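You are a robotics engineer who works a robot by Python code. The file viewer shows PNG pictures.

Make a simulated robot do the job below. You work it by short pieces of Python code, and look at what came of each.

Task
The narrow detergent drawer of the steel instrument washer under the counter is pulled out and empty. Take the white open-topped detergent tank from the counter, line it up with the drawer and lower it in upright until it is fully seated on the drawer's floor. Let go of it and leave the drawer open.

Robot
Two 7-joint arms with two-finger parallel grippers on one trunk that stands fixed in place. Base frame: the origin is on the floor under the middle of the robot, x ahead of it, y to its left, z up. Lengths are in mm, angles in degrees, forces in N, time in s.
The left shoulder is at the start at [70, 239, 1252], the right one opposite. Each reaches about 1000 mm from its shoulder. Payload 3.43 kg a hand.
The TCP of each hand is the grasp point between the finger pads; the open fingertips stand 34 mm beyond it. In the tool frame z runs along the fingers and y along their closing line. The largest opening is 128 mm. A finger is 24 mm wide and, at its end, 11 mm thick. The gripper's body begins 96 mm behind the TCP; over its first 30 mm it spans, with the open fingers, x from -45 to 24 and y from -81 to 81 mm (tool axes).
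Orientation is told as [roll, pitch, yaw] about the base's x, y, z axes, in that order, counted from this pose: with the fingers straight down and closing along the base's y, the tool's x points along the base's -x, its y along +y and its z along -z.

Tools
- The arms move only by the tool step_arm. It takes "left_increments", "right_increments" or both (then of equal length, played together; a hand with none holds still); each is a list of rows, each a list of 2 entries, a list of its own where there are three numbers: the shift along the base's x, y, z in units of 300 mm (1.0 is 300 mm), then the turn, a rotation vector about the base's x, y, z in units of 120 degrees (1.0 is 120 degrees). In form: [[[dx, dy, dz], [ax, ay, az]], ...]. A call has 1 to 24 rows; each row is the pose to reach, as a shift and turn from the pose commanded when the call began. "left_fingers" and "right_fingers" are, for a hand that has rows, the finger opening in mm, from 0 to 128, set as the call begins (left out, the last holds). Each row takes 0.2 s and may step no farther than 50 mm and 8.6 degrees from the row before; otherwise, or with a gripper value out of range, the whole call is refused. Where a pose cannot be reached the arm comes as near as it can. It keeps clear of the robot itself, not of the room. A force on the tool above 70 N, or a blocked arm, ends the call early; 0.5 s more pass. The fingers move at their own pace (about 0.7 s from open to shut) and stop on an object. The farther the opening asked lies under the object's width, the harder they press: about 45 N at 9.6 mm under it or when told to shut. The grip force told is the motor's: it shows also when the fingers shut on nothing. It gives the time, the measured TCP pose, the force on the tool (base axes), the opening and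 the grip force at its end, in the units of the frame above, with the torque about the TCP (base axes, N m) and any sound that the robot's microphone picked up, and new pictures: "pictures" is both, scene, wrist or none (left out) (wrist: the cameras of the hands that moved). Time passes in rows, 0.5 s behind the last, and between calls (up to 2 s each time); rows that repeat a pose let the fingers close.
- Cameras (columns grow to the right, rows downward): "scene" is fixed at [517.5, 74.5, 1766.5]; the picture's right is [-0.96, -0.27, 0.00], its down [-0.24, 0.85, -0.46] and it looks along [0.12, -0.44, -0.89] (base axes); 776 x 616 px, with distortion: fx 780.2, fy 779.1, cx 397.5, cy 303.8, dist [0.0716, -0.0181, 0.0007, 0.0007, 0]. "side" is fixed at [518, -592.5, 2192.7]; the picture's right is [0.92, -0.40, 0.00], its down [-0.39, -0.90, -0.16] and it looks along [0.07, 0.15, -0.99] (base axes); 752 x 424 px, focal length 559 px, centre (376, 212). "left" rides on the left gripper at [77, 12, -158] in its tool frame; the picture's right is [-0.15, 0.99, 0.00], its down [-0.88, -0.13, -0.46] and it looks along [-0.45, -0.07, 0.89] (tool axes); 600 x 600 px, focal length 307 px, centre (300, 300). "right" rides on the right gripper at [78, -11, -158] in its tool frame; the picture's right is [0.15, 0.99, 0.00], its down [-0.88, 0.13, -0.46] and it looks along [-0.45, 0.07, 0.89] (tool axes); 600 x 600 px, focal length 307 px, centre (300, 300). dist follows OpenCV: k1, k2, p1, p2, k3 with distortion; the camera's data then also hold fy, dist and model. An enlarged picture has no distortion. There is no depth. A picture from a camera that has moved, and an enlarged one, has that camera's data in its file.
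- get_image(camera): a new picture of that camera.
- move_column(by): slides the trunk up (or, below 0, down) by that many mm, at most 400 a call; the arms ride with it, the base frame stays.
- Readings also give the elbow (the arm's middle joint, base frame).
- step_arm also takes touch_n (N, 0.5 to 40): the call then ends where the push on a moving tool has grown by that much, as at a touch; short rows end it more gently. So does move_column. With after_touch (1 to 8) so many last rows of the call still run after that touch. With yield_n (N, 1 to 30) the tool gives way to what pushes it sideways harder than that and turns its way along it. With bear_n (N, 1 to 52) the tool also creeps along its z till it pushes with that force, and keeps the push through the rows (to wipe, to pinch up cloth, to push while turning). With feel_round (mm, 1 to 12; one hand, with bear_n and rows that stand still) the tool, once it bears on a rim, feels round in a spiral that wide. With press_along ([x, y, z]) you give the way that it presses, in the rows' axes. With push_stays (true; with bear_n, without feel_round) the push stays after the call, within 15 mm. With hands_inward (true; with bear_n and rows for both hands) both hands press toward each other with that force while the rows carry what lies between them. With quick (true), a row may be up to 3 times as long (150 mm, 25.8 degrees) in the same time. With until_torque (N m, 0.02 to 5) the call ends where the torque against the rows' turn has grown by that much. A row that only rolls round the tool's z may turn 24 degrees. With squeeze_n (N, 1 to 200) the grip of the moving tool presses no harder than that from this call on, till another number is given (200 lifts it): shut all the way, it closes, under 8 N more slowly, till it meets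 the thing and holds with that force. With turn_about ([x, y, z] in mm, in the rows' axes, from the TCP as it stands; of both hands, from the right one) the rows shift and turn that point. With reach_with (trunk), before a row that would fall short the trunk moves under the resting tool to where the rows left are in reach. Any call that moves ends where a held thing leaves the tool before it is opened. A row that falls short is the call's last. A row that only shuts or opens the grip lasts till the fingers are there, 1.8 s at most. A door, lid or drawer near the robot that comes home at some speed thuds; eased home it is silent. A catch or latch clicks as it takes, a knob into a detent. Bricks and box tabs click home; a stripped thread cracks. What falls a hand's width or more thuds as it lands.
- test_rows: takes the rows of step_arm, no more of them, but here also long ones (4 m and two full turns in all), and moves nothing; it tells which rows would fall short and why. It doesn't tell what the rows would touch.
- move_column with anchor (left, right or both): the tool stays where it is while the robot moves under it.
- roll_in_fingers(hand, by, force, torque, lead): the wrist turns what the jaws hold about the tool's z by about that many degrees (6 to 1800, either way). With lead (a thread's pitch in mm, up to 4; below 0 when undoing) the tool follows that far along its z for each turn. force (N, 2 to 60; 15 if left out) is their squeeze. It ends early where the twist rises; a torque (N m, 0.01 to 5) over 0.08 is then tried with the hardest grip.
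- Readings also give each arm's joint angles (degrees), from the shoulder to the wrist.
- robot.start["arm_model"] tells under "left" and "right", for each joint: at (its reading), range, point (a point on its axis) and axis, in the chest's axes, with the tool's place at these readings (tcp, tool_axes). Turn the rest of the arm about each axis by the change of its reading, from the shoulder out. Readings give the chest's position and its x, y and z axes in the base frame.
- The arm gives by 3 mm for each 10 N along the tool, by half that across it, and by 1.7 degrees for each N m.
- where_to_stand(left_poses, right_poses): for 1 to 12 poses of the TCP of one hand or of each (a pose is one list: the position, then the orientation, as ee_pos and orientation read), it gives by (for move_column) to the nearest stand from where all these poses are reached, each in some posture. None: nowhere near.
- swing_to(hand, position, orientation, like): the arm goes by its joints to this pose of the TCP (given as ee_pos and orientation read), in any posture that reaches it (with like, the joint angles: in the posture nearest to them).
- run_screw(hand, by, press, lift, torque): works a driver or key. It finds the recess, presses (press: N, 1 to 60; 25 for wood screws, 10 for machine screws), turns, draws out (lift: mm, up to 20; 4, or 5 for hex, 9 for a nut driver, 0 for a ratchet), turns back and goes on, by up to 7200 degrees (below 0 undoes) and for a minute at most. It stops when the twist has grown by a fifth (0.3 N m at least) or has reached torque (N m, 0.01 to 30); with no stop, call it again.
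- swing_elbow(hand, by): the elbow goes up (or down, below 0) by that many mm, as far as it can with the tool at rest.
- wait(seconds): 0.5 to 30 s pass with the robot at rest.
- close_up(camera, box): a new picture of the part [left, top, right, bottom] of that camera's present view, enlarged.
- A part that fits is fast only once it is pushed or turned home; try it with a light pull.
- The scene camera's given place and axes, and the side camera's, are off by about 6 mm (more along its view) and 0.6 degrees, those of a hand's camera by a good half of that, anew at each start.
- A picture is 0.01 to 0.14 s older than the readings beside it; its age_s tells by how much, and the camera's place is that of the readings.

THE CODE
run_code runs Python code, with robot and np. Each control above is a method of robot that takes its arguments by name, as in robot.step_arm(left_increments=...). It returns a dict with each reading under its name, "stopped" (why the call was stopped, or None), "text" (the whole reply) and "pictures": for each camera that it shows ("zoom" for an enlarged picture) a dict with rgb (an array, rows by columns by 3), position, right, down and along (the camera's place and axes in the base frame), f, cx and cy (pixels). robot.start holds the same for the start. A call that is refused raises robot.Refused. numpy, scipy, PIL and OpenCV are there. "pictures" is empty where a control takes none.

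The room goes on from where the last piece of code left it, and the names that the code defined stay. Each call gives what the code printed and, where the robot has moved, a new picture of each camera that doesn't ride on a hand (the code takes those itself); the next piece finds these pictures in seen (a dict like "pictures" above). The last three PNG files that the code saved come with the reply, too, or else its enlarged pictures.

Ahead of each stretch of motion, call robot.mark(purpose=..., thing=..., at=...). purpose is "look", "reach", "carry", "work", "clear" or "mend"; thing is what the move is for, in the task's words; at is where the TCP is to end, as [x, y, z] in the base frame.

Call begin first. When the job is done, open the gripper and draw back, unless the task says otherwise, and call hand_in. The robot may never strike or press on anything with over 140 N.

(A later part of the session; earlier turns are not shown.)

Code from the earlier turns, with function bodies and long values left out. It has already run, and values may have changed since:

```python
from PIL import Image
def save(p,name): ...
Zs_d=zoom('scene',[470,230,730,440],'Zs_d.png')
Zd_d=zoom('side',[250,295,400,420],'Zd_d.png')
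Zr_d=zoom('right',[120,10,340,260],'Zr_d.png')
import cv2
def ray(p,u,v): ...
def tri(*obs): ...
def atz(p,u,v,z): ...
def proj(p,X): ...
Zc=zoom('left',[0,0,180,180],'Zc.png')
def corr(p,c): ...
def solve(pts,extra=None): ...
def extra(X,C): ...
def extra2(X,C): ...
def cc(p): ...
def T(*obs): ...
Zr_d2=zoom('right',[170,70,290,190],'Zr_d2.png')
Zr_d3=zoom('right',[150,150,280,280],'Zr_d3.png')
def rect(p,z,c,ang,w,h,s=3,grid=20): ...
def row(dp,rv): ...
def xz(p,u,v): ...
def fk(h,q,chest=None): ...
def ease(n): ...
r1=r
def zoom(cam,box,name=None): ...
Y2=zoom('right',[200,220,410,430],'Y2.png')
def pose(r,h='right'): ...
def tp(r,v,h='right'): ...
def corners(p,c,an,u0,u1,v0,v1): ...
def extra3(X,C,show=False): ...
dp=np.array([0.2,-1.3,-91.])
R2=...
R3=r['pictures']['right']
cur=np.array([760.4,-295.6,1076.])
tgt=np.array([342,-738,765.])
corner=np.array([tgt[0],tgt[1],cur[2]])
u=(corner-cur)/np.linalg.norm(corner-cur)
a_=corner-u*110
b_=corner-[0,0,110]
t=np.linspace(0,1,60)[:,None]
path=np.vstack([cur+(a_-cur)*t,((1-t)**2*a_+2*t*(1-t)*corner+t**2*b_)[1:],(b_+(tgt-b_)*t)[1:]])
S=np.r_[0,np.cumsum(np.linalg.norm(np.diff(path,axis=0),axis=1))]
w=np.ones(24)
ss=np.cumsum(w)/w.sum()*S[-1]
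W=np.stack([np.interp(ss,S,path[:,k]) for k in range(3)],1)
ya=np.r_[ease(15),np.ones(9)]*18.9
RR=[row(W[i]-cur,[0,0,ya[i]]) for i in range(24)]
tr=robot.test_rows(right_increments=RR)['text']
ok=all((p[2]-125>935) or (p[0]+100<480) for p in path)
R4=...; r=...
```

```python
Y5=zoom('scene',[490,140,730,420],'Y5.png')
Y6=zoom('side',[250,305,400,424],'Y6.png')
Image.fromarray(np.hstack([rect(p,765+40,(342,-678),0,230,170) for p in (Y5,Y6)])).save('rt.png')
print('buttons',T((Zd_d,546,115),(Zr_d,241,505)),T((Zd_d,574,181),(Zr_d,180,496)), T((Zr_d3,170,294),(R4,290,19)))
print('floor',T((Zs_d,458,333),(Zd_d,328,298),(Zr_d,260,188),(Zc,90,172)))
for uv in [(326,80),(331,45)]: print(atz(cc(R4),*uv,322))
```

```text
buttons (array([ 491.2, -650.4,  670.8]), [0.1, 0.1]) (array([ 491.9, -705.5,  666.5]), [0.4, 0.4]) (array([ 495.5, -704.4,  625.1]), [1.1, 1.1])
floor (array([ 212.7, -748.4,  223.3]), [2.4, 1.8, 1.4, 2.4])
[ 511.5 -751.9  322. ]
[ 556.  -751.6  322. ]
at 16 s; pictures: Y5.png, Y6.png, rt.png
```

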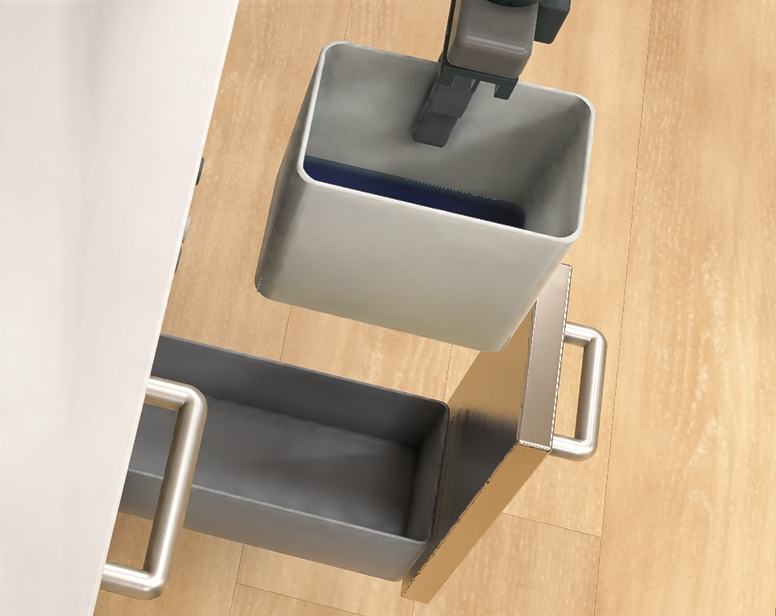

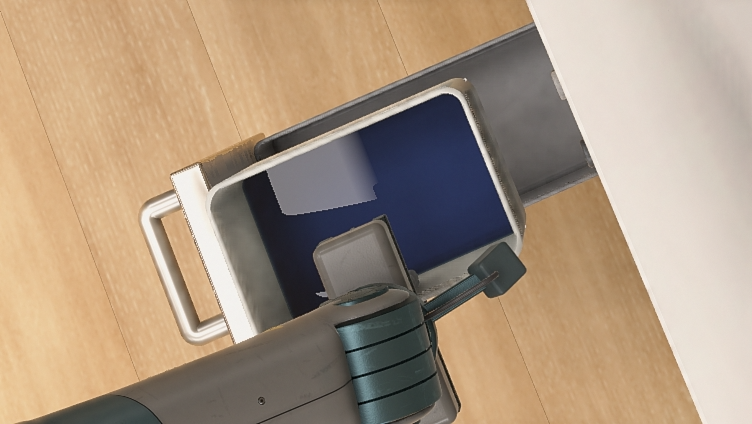

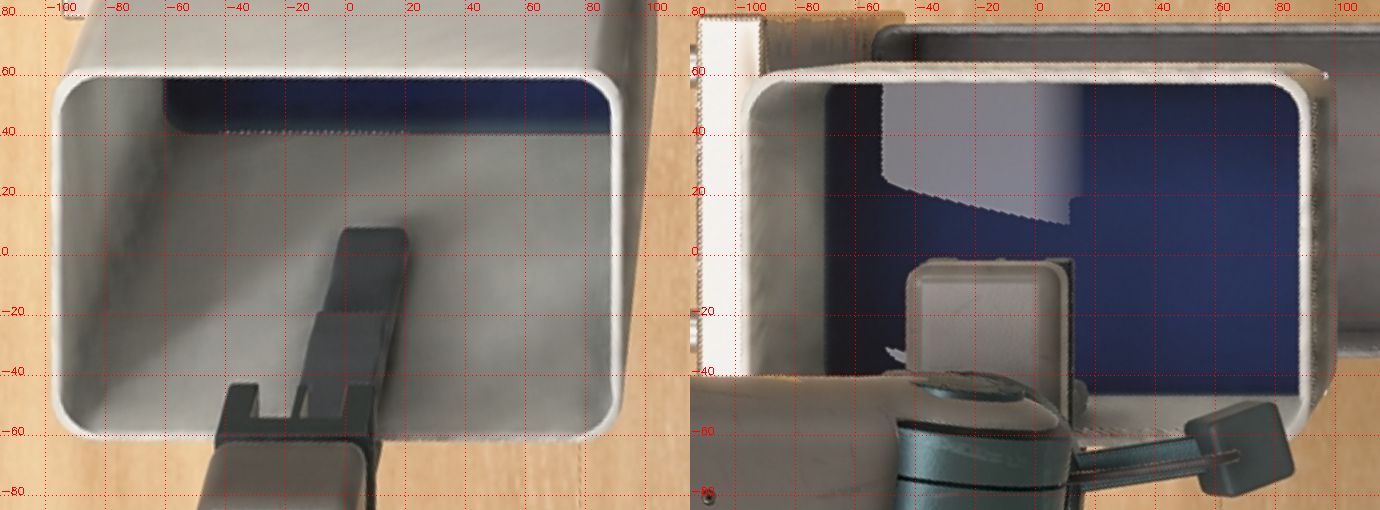

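```python
r=robot.move_column(by=-290)
print(r['text'],r['stopped']); r5=r
Y7=zoom('scene',[480,200,720,420],'Y7.png')
Y8=zoom('side',[250,305,400,424],'Y8.png')
R5=robot.get_image(camera='right')['pictures']['right']; R5['cam']='right'; print(R5['position'])
zt=805+R5['position'][2]-R4['position'][2]; print(zt)
Image.fromarray(np.vstack([np.hstack([rect(p,z,(342,-678),0,230,170) for p in (Y7,Y8)]) for z in (zt,322)])).save('rt.png')
print(robot.test_rows(right_increments=[row([0,0,-70],[0,0,0]),row([0,0,-150],[0,0,0])])['text'])
```

```text
clock: 20.4
left_ee_pos: [385.8, 149.6, 821.3]
left_orientation: [0.1, 0.1, 0.1]
left_ft_force: [0.0, 0.0, -0.1]
left_wrist_torque: [0.03, -0.01, 0.01]
left_grip_width: 128.0
left_grip_force: 0.0
left_joint angles: [103.9, 39.8, -85.9, 139.2, -73.3, 90.3, -80.1]
left_elbow: [408.9, 489.0, 1048.3]
right_ee_pos: [340.7, -736.9, 476.5]
right_orientation: [0.0, 0.0, 179.9]
right_ft_force: [0.6, 0.3, -6.9]
right_wrist_torque: [-0.33, 0.01, 0.01]
right_grip_width: 3.7
right_grip_force: 44.9
right_joint angles: [78.7, 90.1, -121.2, 84.1, -84.6, 47.4, -7.9]
right_elbow: [92.5, -668.6, 937.9]
trunk travel left (down, up): [-442.0, 498.0]
chest position: [2.5, -1.6, 961.4]
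chest axes: [[1.0, 0.0, -0.003], [0.0, 1.0, 0.0022], [0.003, -0.0022, 1.0]] None
[ 415.8 -726.5  635.4]
515.7
every row is in reach
at 20 s; pictures: scene, side, Y7.png, Y8.png, rt.png
```

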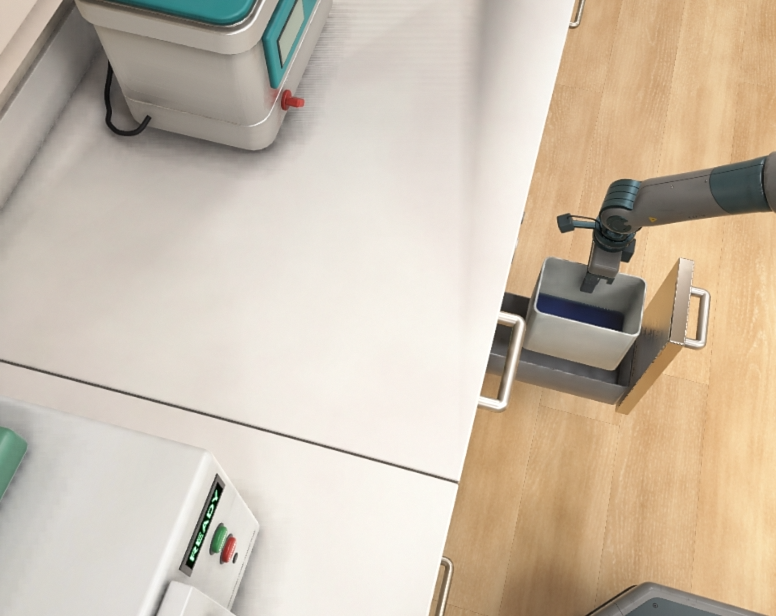

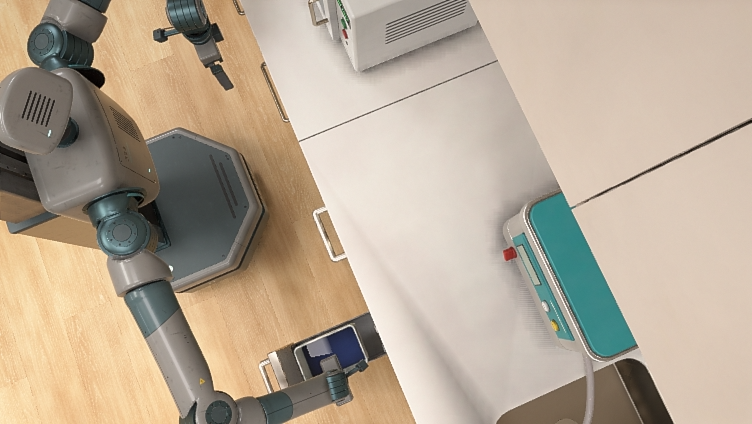

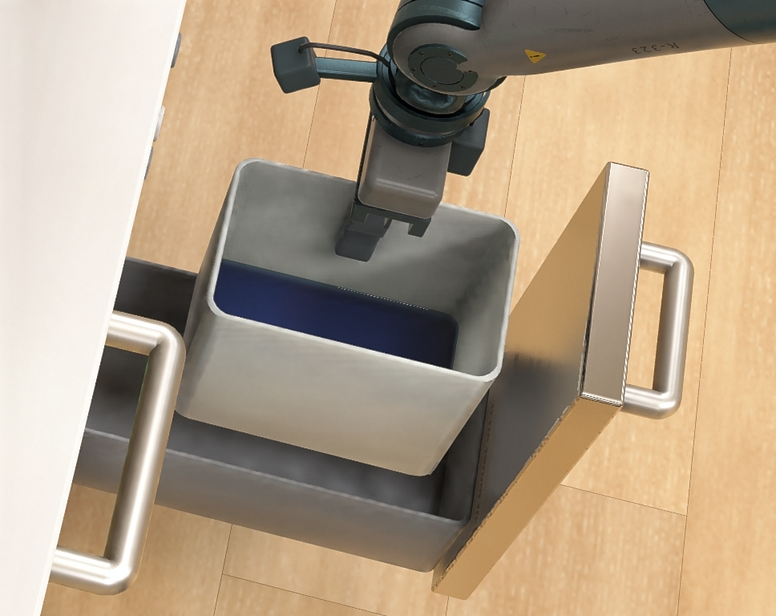

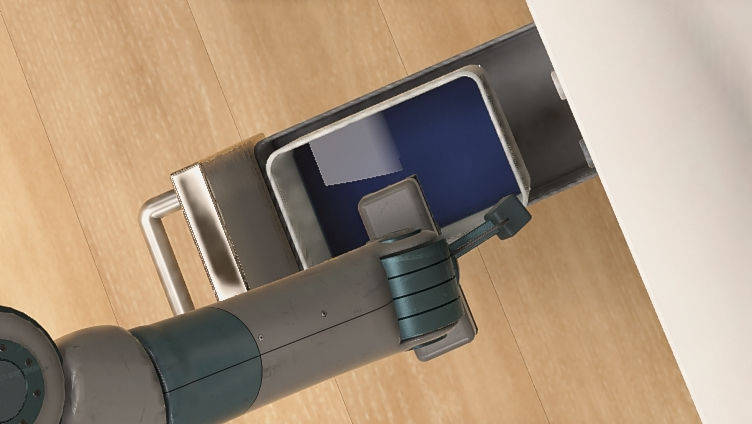

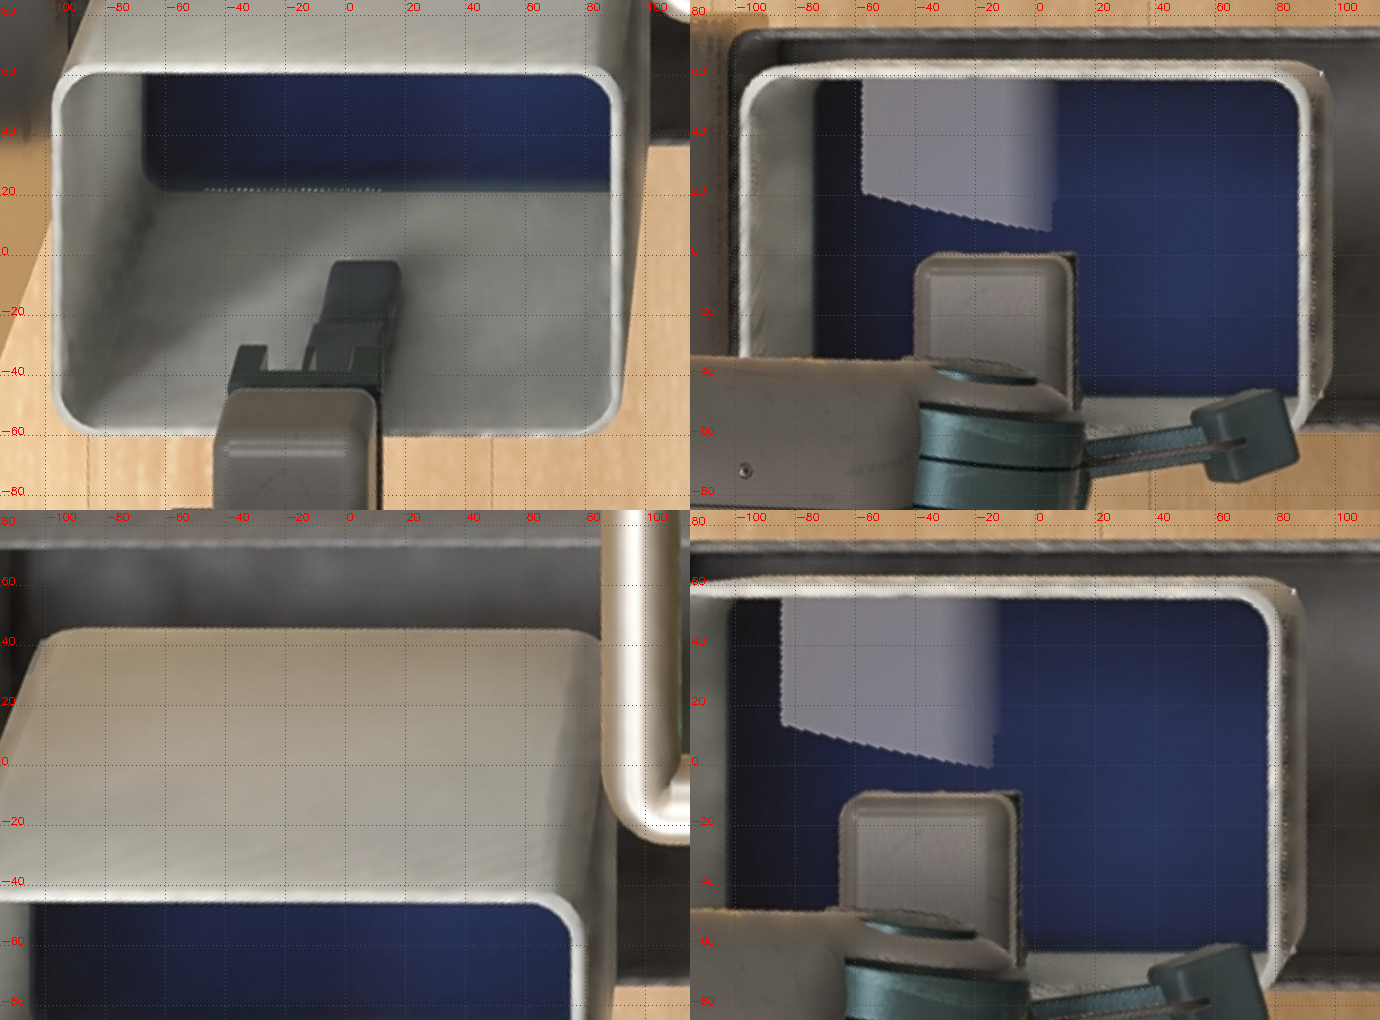

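```python
def rectp(p,O,E1,E2,w,h,s=3,grid=10):
    q=cc(p); U,V=np.meshgrid((np.arange(int(w*s))+.5)/s-w/2, h/2-(np.arange(int(h*s))+.5)/s)
    W=np.array(O,float)+U[...,None]*np.array(E1,float)+V[...,None]*np.array(E2,float)
    uv=(proj(q,W)-.5).astype(np.float32)
    im=cv2.remap(np.asarray(p['rgb']).astype(np.uint8),uv[...,0],uv[...,1],cv2.INTER_LINEAR)
    im=(255*(im/255.)**.7).astype(np.uint8)
    for g in np.arange(-400,401,grid):
        x=int((g+w/2)*s); y=int((h/2-g)*s)
        if 0<=x<im.shape[1]: im[::6,x]=(255,0,0); cv2.putText(im,str(g),(x+1,10),0,.35,(255,0,0))
        if 0<=y<im.shape[0]: im[y,::6]=(255,0,0); cv2.putText(im,str(g),(1,y-1),0,.35,(255,0,0))
    return im
Image.fromarray(np.hstack([rectp(Zs_d,(280,-603.3,272),(1,0,0),(0,0,1),160,150,3),rectp(Zs_d,(280,-749.7,272),(1,0,0),(0,0,1),160,150,3),rectp(Zc,(280,-749.7,272),(1,0,0),(0,0,1),160,150,3)])).save('w.png')
p1,Rm=pose(r1); p1=np.array([758.2,-293.3,1123.4])
Image.fromarray(rectp(Y2,p1+Rm@[11,0,0],Rm[:,1],-Rm[:,2],120,90,7)).save('f.png')
Image.fromarray(np.hstack([rectp(Y7,(340,-735.0+11,450),(1,0,0),(0,0,1),100,220,3),rectp(Y7,(340,-615,450),(1,0,0),(0,0,1),100,220,3),rect(Zd_d,322,(340,-678),0,100,220,3,10),rect(Zr_d2,322,(340,-678),0,100,220,3,10)])).save('t.png')
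```

```text
at 20 s; pictures: w.png, f.png, t.png
```

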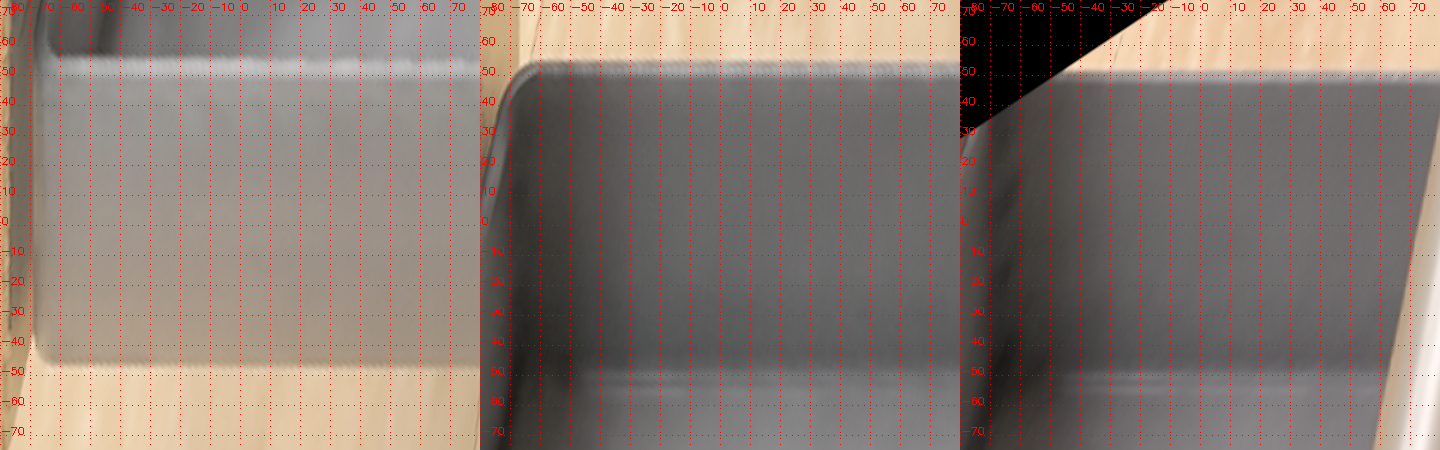

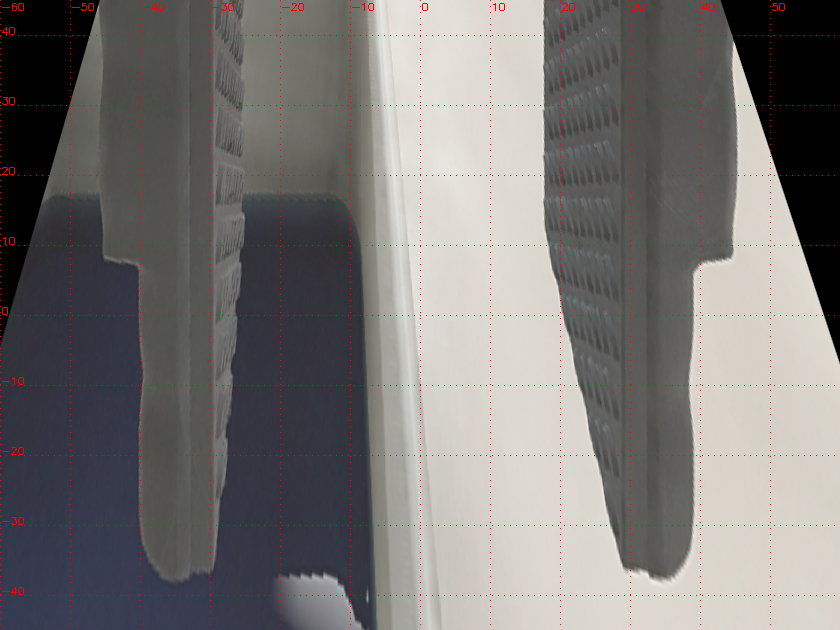

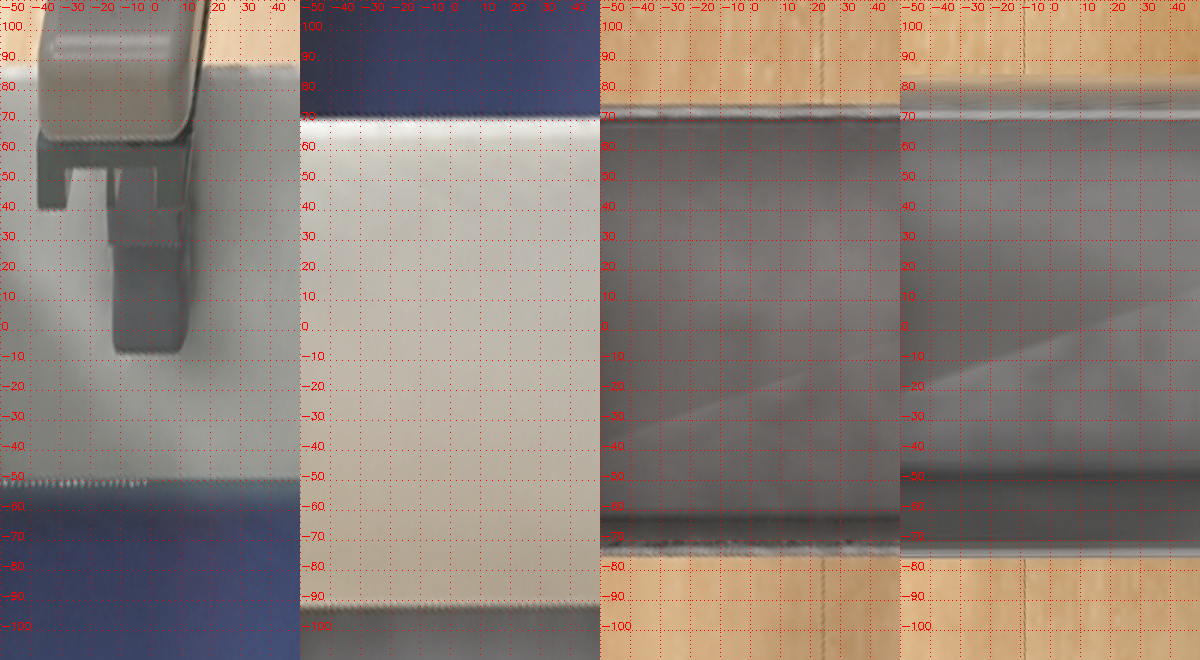

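```python
robot.mark(purpose='carry',thing='white detergent tank',at=[342,-734,345])
s=ease(9)
RR=[row([0,4*np.clip((v*106-35)/65,0,1),-106*v],[0,0,0]) for v in s]
r=robot.step_arm(right_increments=RR)
print(r['right_ee_pos'],r['right_ft_force'],r['right_wrist_torque'],r['right_elbow'],r['stopped'])
f=np.array(r['right_ft_force'])
if r['stopped'] is None and np.linalg.norm(f-[0,0,-6.3])<3:
    RR=[row([0,0,-3*(i+1)],[0,0,0]) for i in range(14)]
    r=robot.step_arm(right_increments=RR,touch_n=7,pictures='wrist')
    print(r['text'],r['stopped']); r6=r
    R6=r['pictures']['right']; R6['cam']='right'; save(R6,'R6.png'); print(R6['position'])
Y9=zoom('scene',[480,220,700,420],'Y9.png')
Y10=zoom('side',[265,305,400,410],'Y10.png')
```

```text
[340.3, -733.1, 369.7] [0.4, -0.8, -7.0] [-0.38, -0.05, -0.01] [167.9, -649.9, 893.0] None
clock: 25.2
left_ee_pos: [384.7, 150.7, 820.5]
left_orientation: [0.1, 0.1, 0.1]
left_ft_force: [0.2, 1.2, 0.0]
left_wrist_torque: [0.04, 0.0, 0.03]
left_grip_width: 128.0
left_grip_force: 0.1
left_joint angles: [103.8, 39.7, -86.0, 139.3, -73.4, 90.3, -80.0]
left_elbow: [409.4, 490.1, 1048.1]
right_ee_pos: [342.0, -732.4, 349.1]
right_orientation: [-0.3, 0.0, 179.9]
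right_ft_force: [0.6, 1.6, -3.1]
right_wrist_torque: [-0.27, -0.2, 0.06]
right_grip_width: 3.7
right_grip_force: 45.1
right_joint angles: [58.5, 74.4, -122.9, 67.0, -63.7, 29.4, -20.0]
right_elbow: [181.9, -648.1, 874.4]
right joints allow a turn about the tool's z of: [200.0, -150.0]
trunk travel left (down, up): [-442.0, 498.0]
chest position: [2.5, -1.2, 961.3]
chest axes: [[1.0, 0.0, -0.003], [0.0, 1.0, 0.0017], [0.003, -0.0017, 1.0]]
stopped in row 10 (right hand): the force on the tool changed by as much as was asked; the commanded pose now lies on the row's line, as far along as the tool got stopped in row 10 (right hand): the force on the tool changed by as much as was asked; the commanded pose now lies on the row's line, as far along as the tool got
[ 417.1 -724.1  506.7]
at 25 s; pictures: scene, side, R6.png, Y9.png, Y10.png
```

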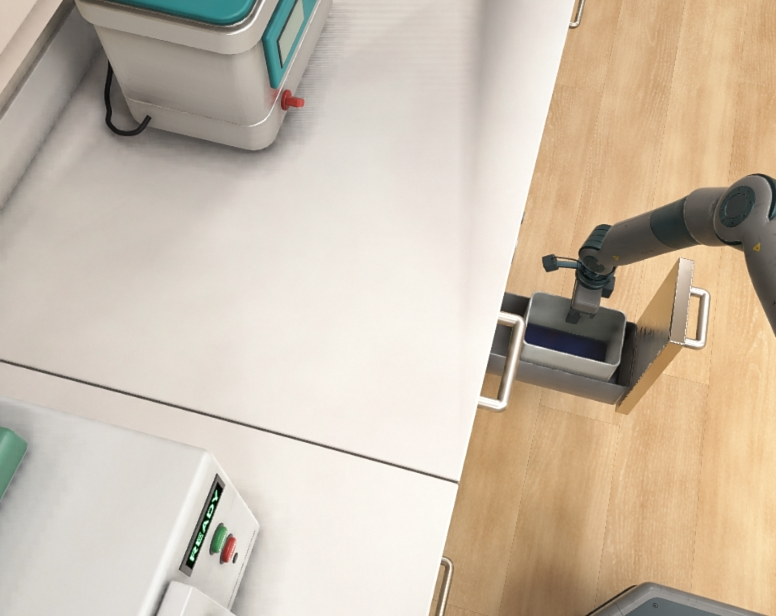

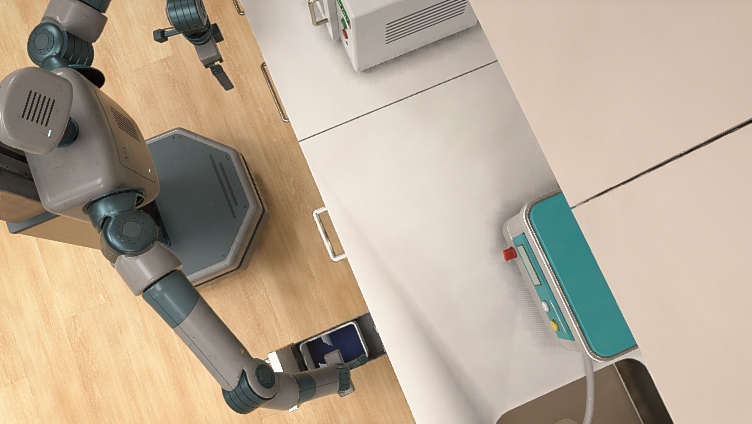

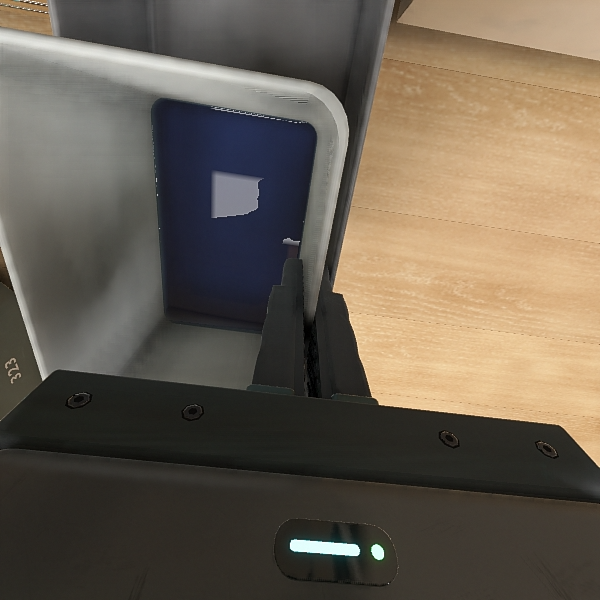

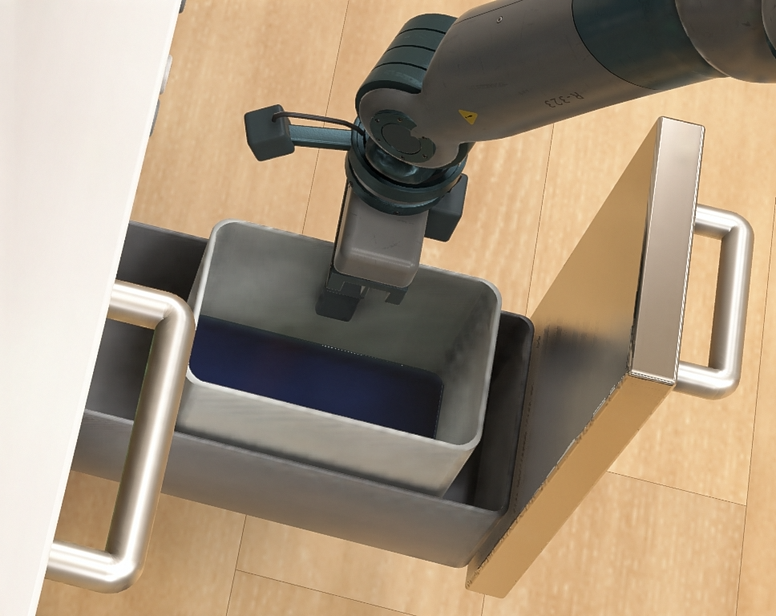

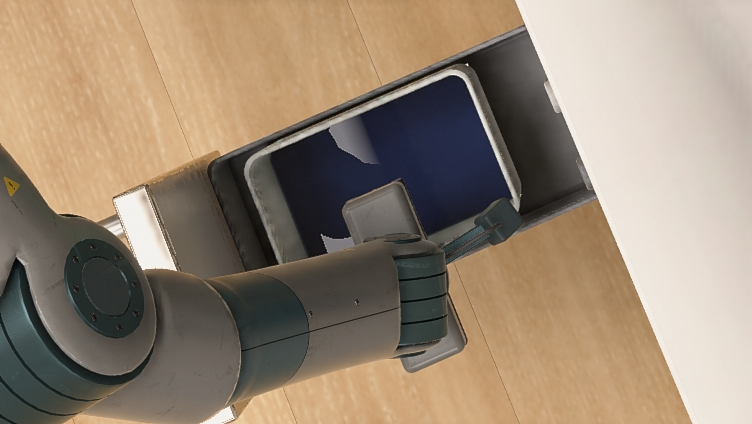

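```python
Y11=zoom('right',[270,190,390,310]); Image.fromarray((255*(Y11['rgb']/255.)**.55).astype(np.uint8)).save('Y11.png')
im=rect(R6,322,(400,-732.4),0,200,70,6,10); Image.fromarray((255*(im/255.)**.6).astype(np.uint8)).save('rt.png')
```

```text
at 25 s; pictures: Y11.png, rt.png
```

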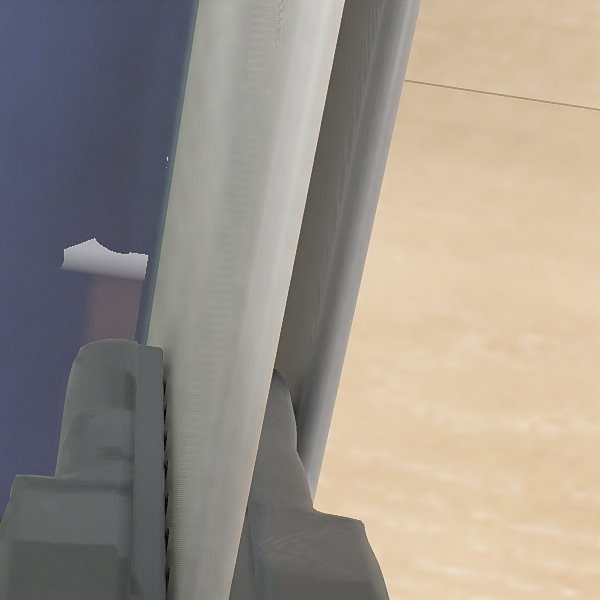

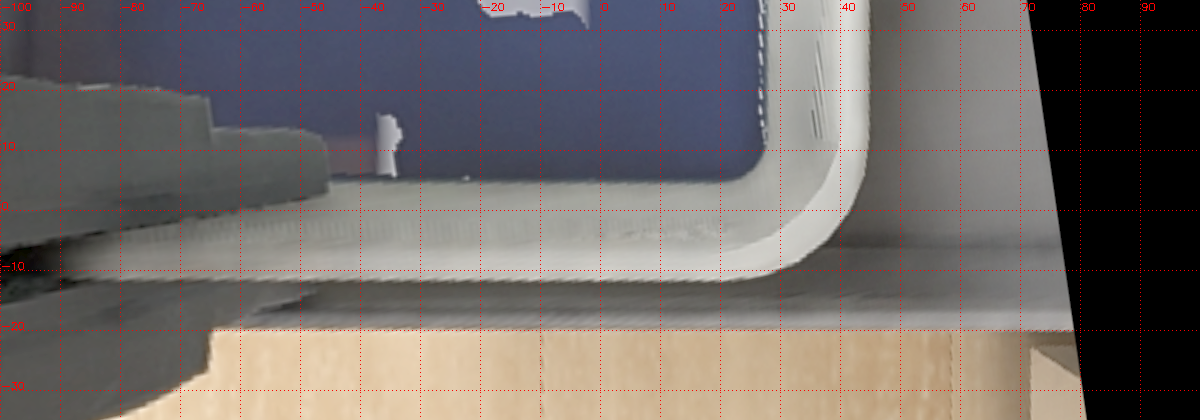

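```python
robot.mark(purpose='clear',thing='white detergent tank',at=[342,-732,680])
RR=[row([0,y,z],[0,0,0]) for y,z in [(0,-1),(.7,-1),(1.5,-1),(1.5,0),(1.5,7),(1.5,17),(1.5,24)]]
r=robot.step_arm(right_increments=RR,right_fingers=12)
print(r['right_ee_pos'],r['right_ft_force'],r['right_wrist_torque'],r['right_grip_width'],r['right_grip_force'],r['stopped'],[l for l in r['text'].split('\n') if 'sound' in l or 'heard' in l])
if r['stopped'] is None and np.linalg.norm(r['right_ft_force'])<3 and r['right_grip_width']>9:
    RR=[row([0,0,307*v],[0,0,0]) for v in ease(11)]
    r=robot.step_arm(right_increments=RR,right_fingers=100,pictures='wrist')
    print(r['text'],r['stopped'])
    R7=r['pictures']['right']; R7['cam']='right'; save(R7,'R7.png')
    Y12=zoom('scene',[480,220,720,420],'Y12.png')
    Image.fromarray(np.hstack([rect(p,389,(340,-674),0,230,170) for p in (Y12,R7)])).save('rt.png')
```

```text
[339.9, -731.1, 371.6] [0.3, 1.0, 0.4] [0.0, -0.02, -0.02] 12.0 0.0 None []
clock: 30.7
left_ee_pos: [384.6, 150.7, 820.6]
left_orientation: [0.1, 0.1, 0.1]
left_ft_force: [-0.2, -0.7, 0.1]
left_wrist_torque: [0.02, -0.02, 0.04]
left_grip_width: 128.0
left_grip_force: 0.0
left_joint angles: [103.7, 39.7, -86.0, 139.2, -73.5, 90.3, -80.1]
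left_elbow: [406.5, 487.1, 1048.1]
right_ee_pos: [341.4, -732.6, 677.8]
right_orientation: [-0.1, -0.2, 180.0]
right_ft_force: [-0.6, -0.1, -0.1]
right_wrist_torque: [0.04, 0.0, -0.05]
right_grip_width: 99.9
right_grip_force: 0.1
right_joint angles: [82.5, 102.2, -91.5, 96.5, -89.4, 81.1, -5.8]
right_elbow: [12.5, -663.1, 967.5]
right joints allow a turn about the tool's z of: [170.0, -160.0]
trunk travel left (down, up): [-442.0, 498.0]
chest position: [2.4, -1.1, 961.2]
chest axes: [[1.0, 0.0, -0.0024], [0.0, 1.0, 0.0016], [0.0024, -0.0016, 1.0]] None
at 31 s; pictures: scene, side, R7.png, Y12.png, rt.png
```

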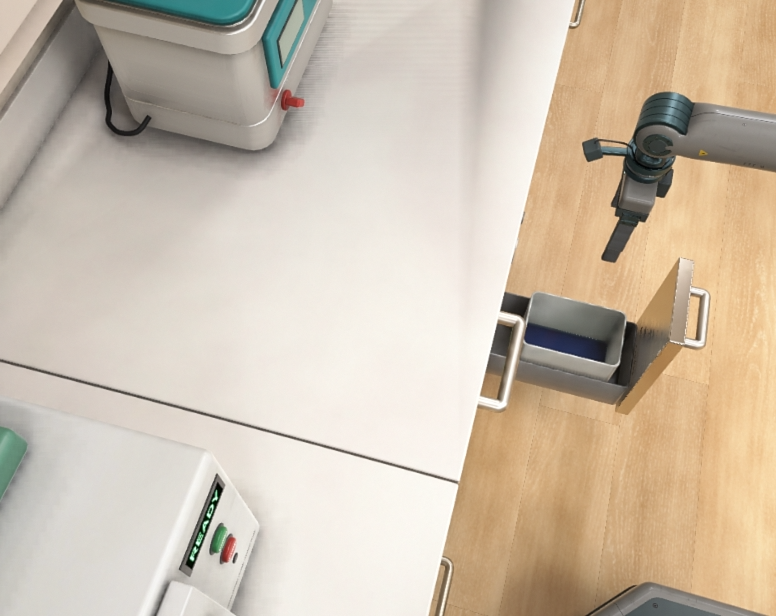

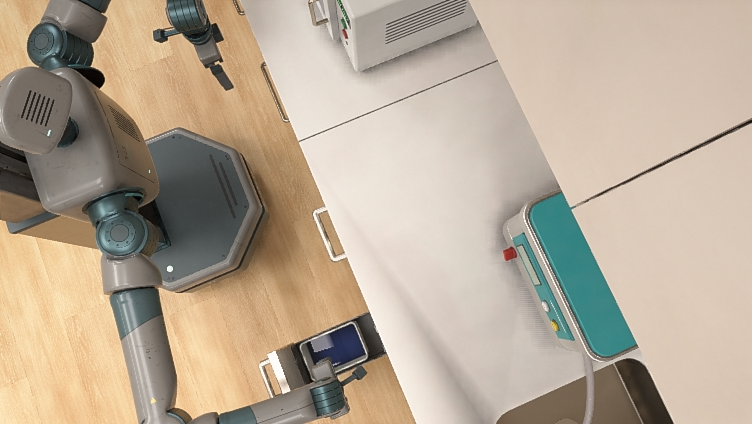

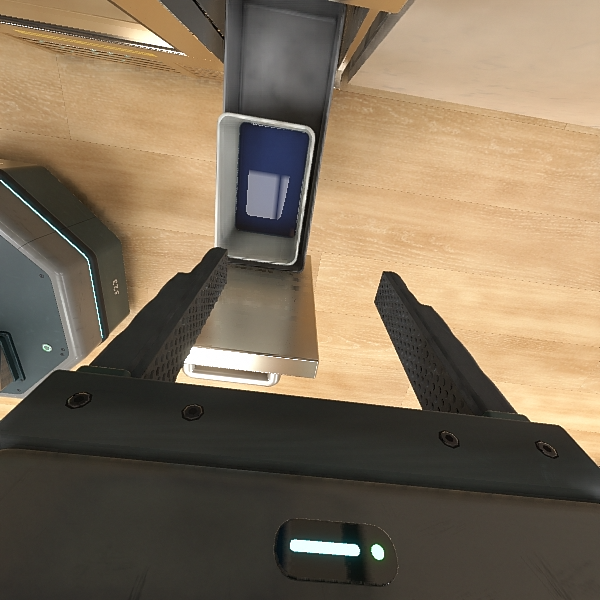

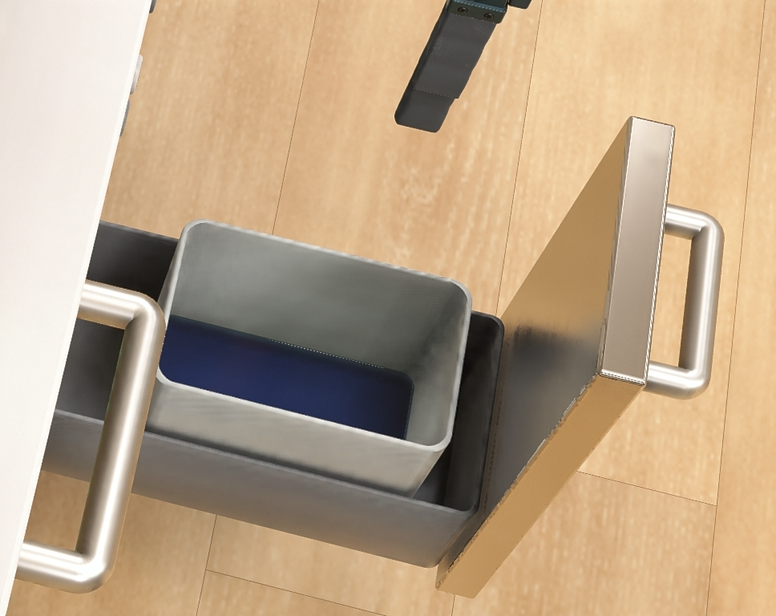

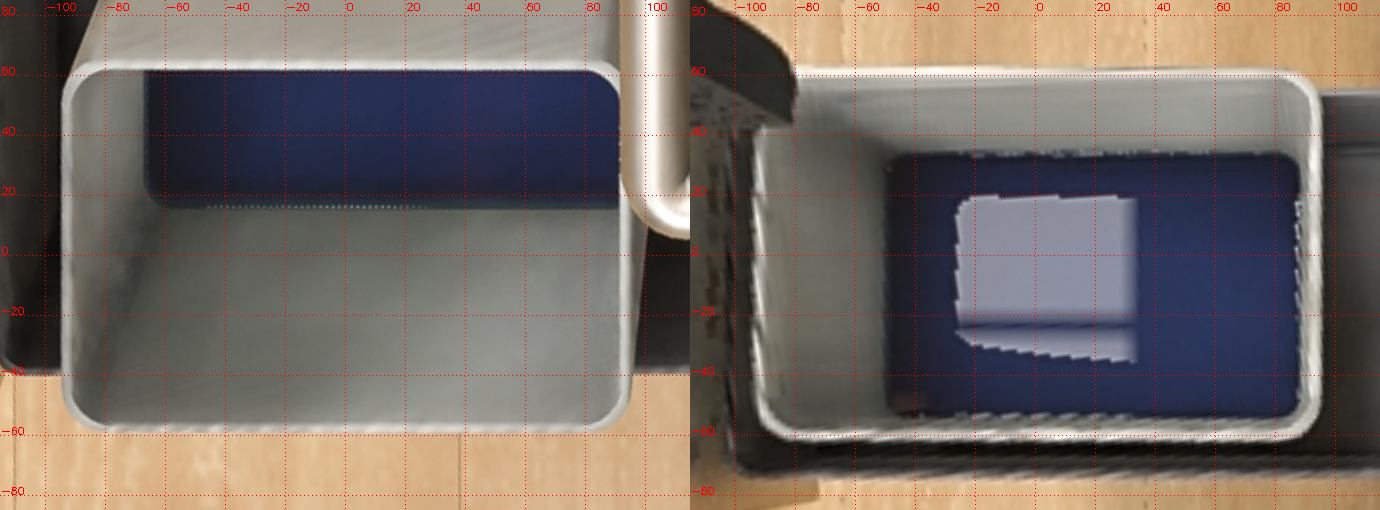

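Request:
hand_in()

```text
Handed in.
```

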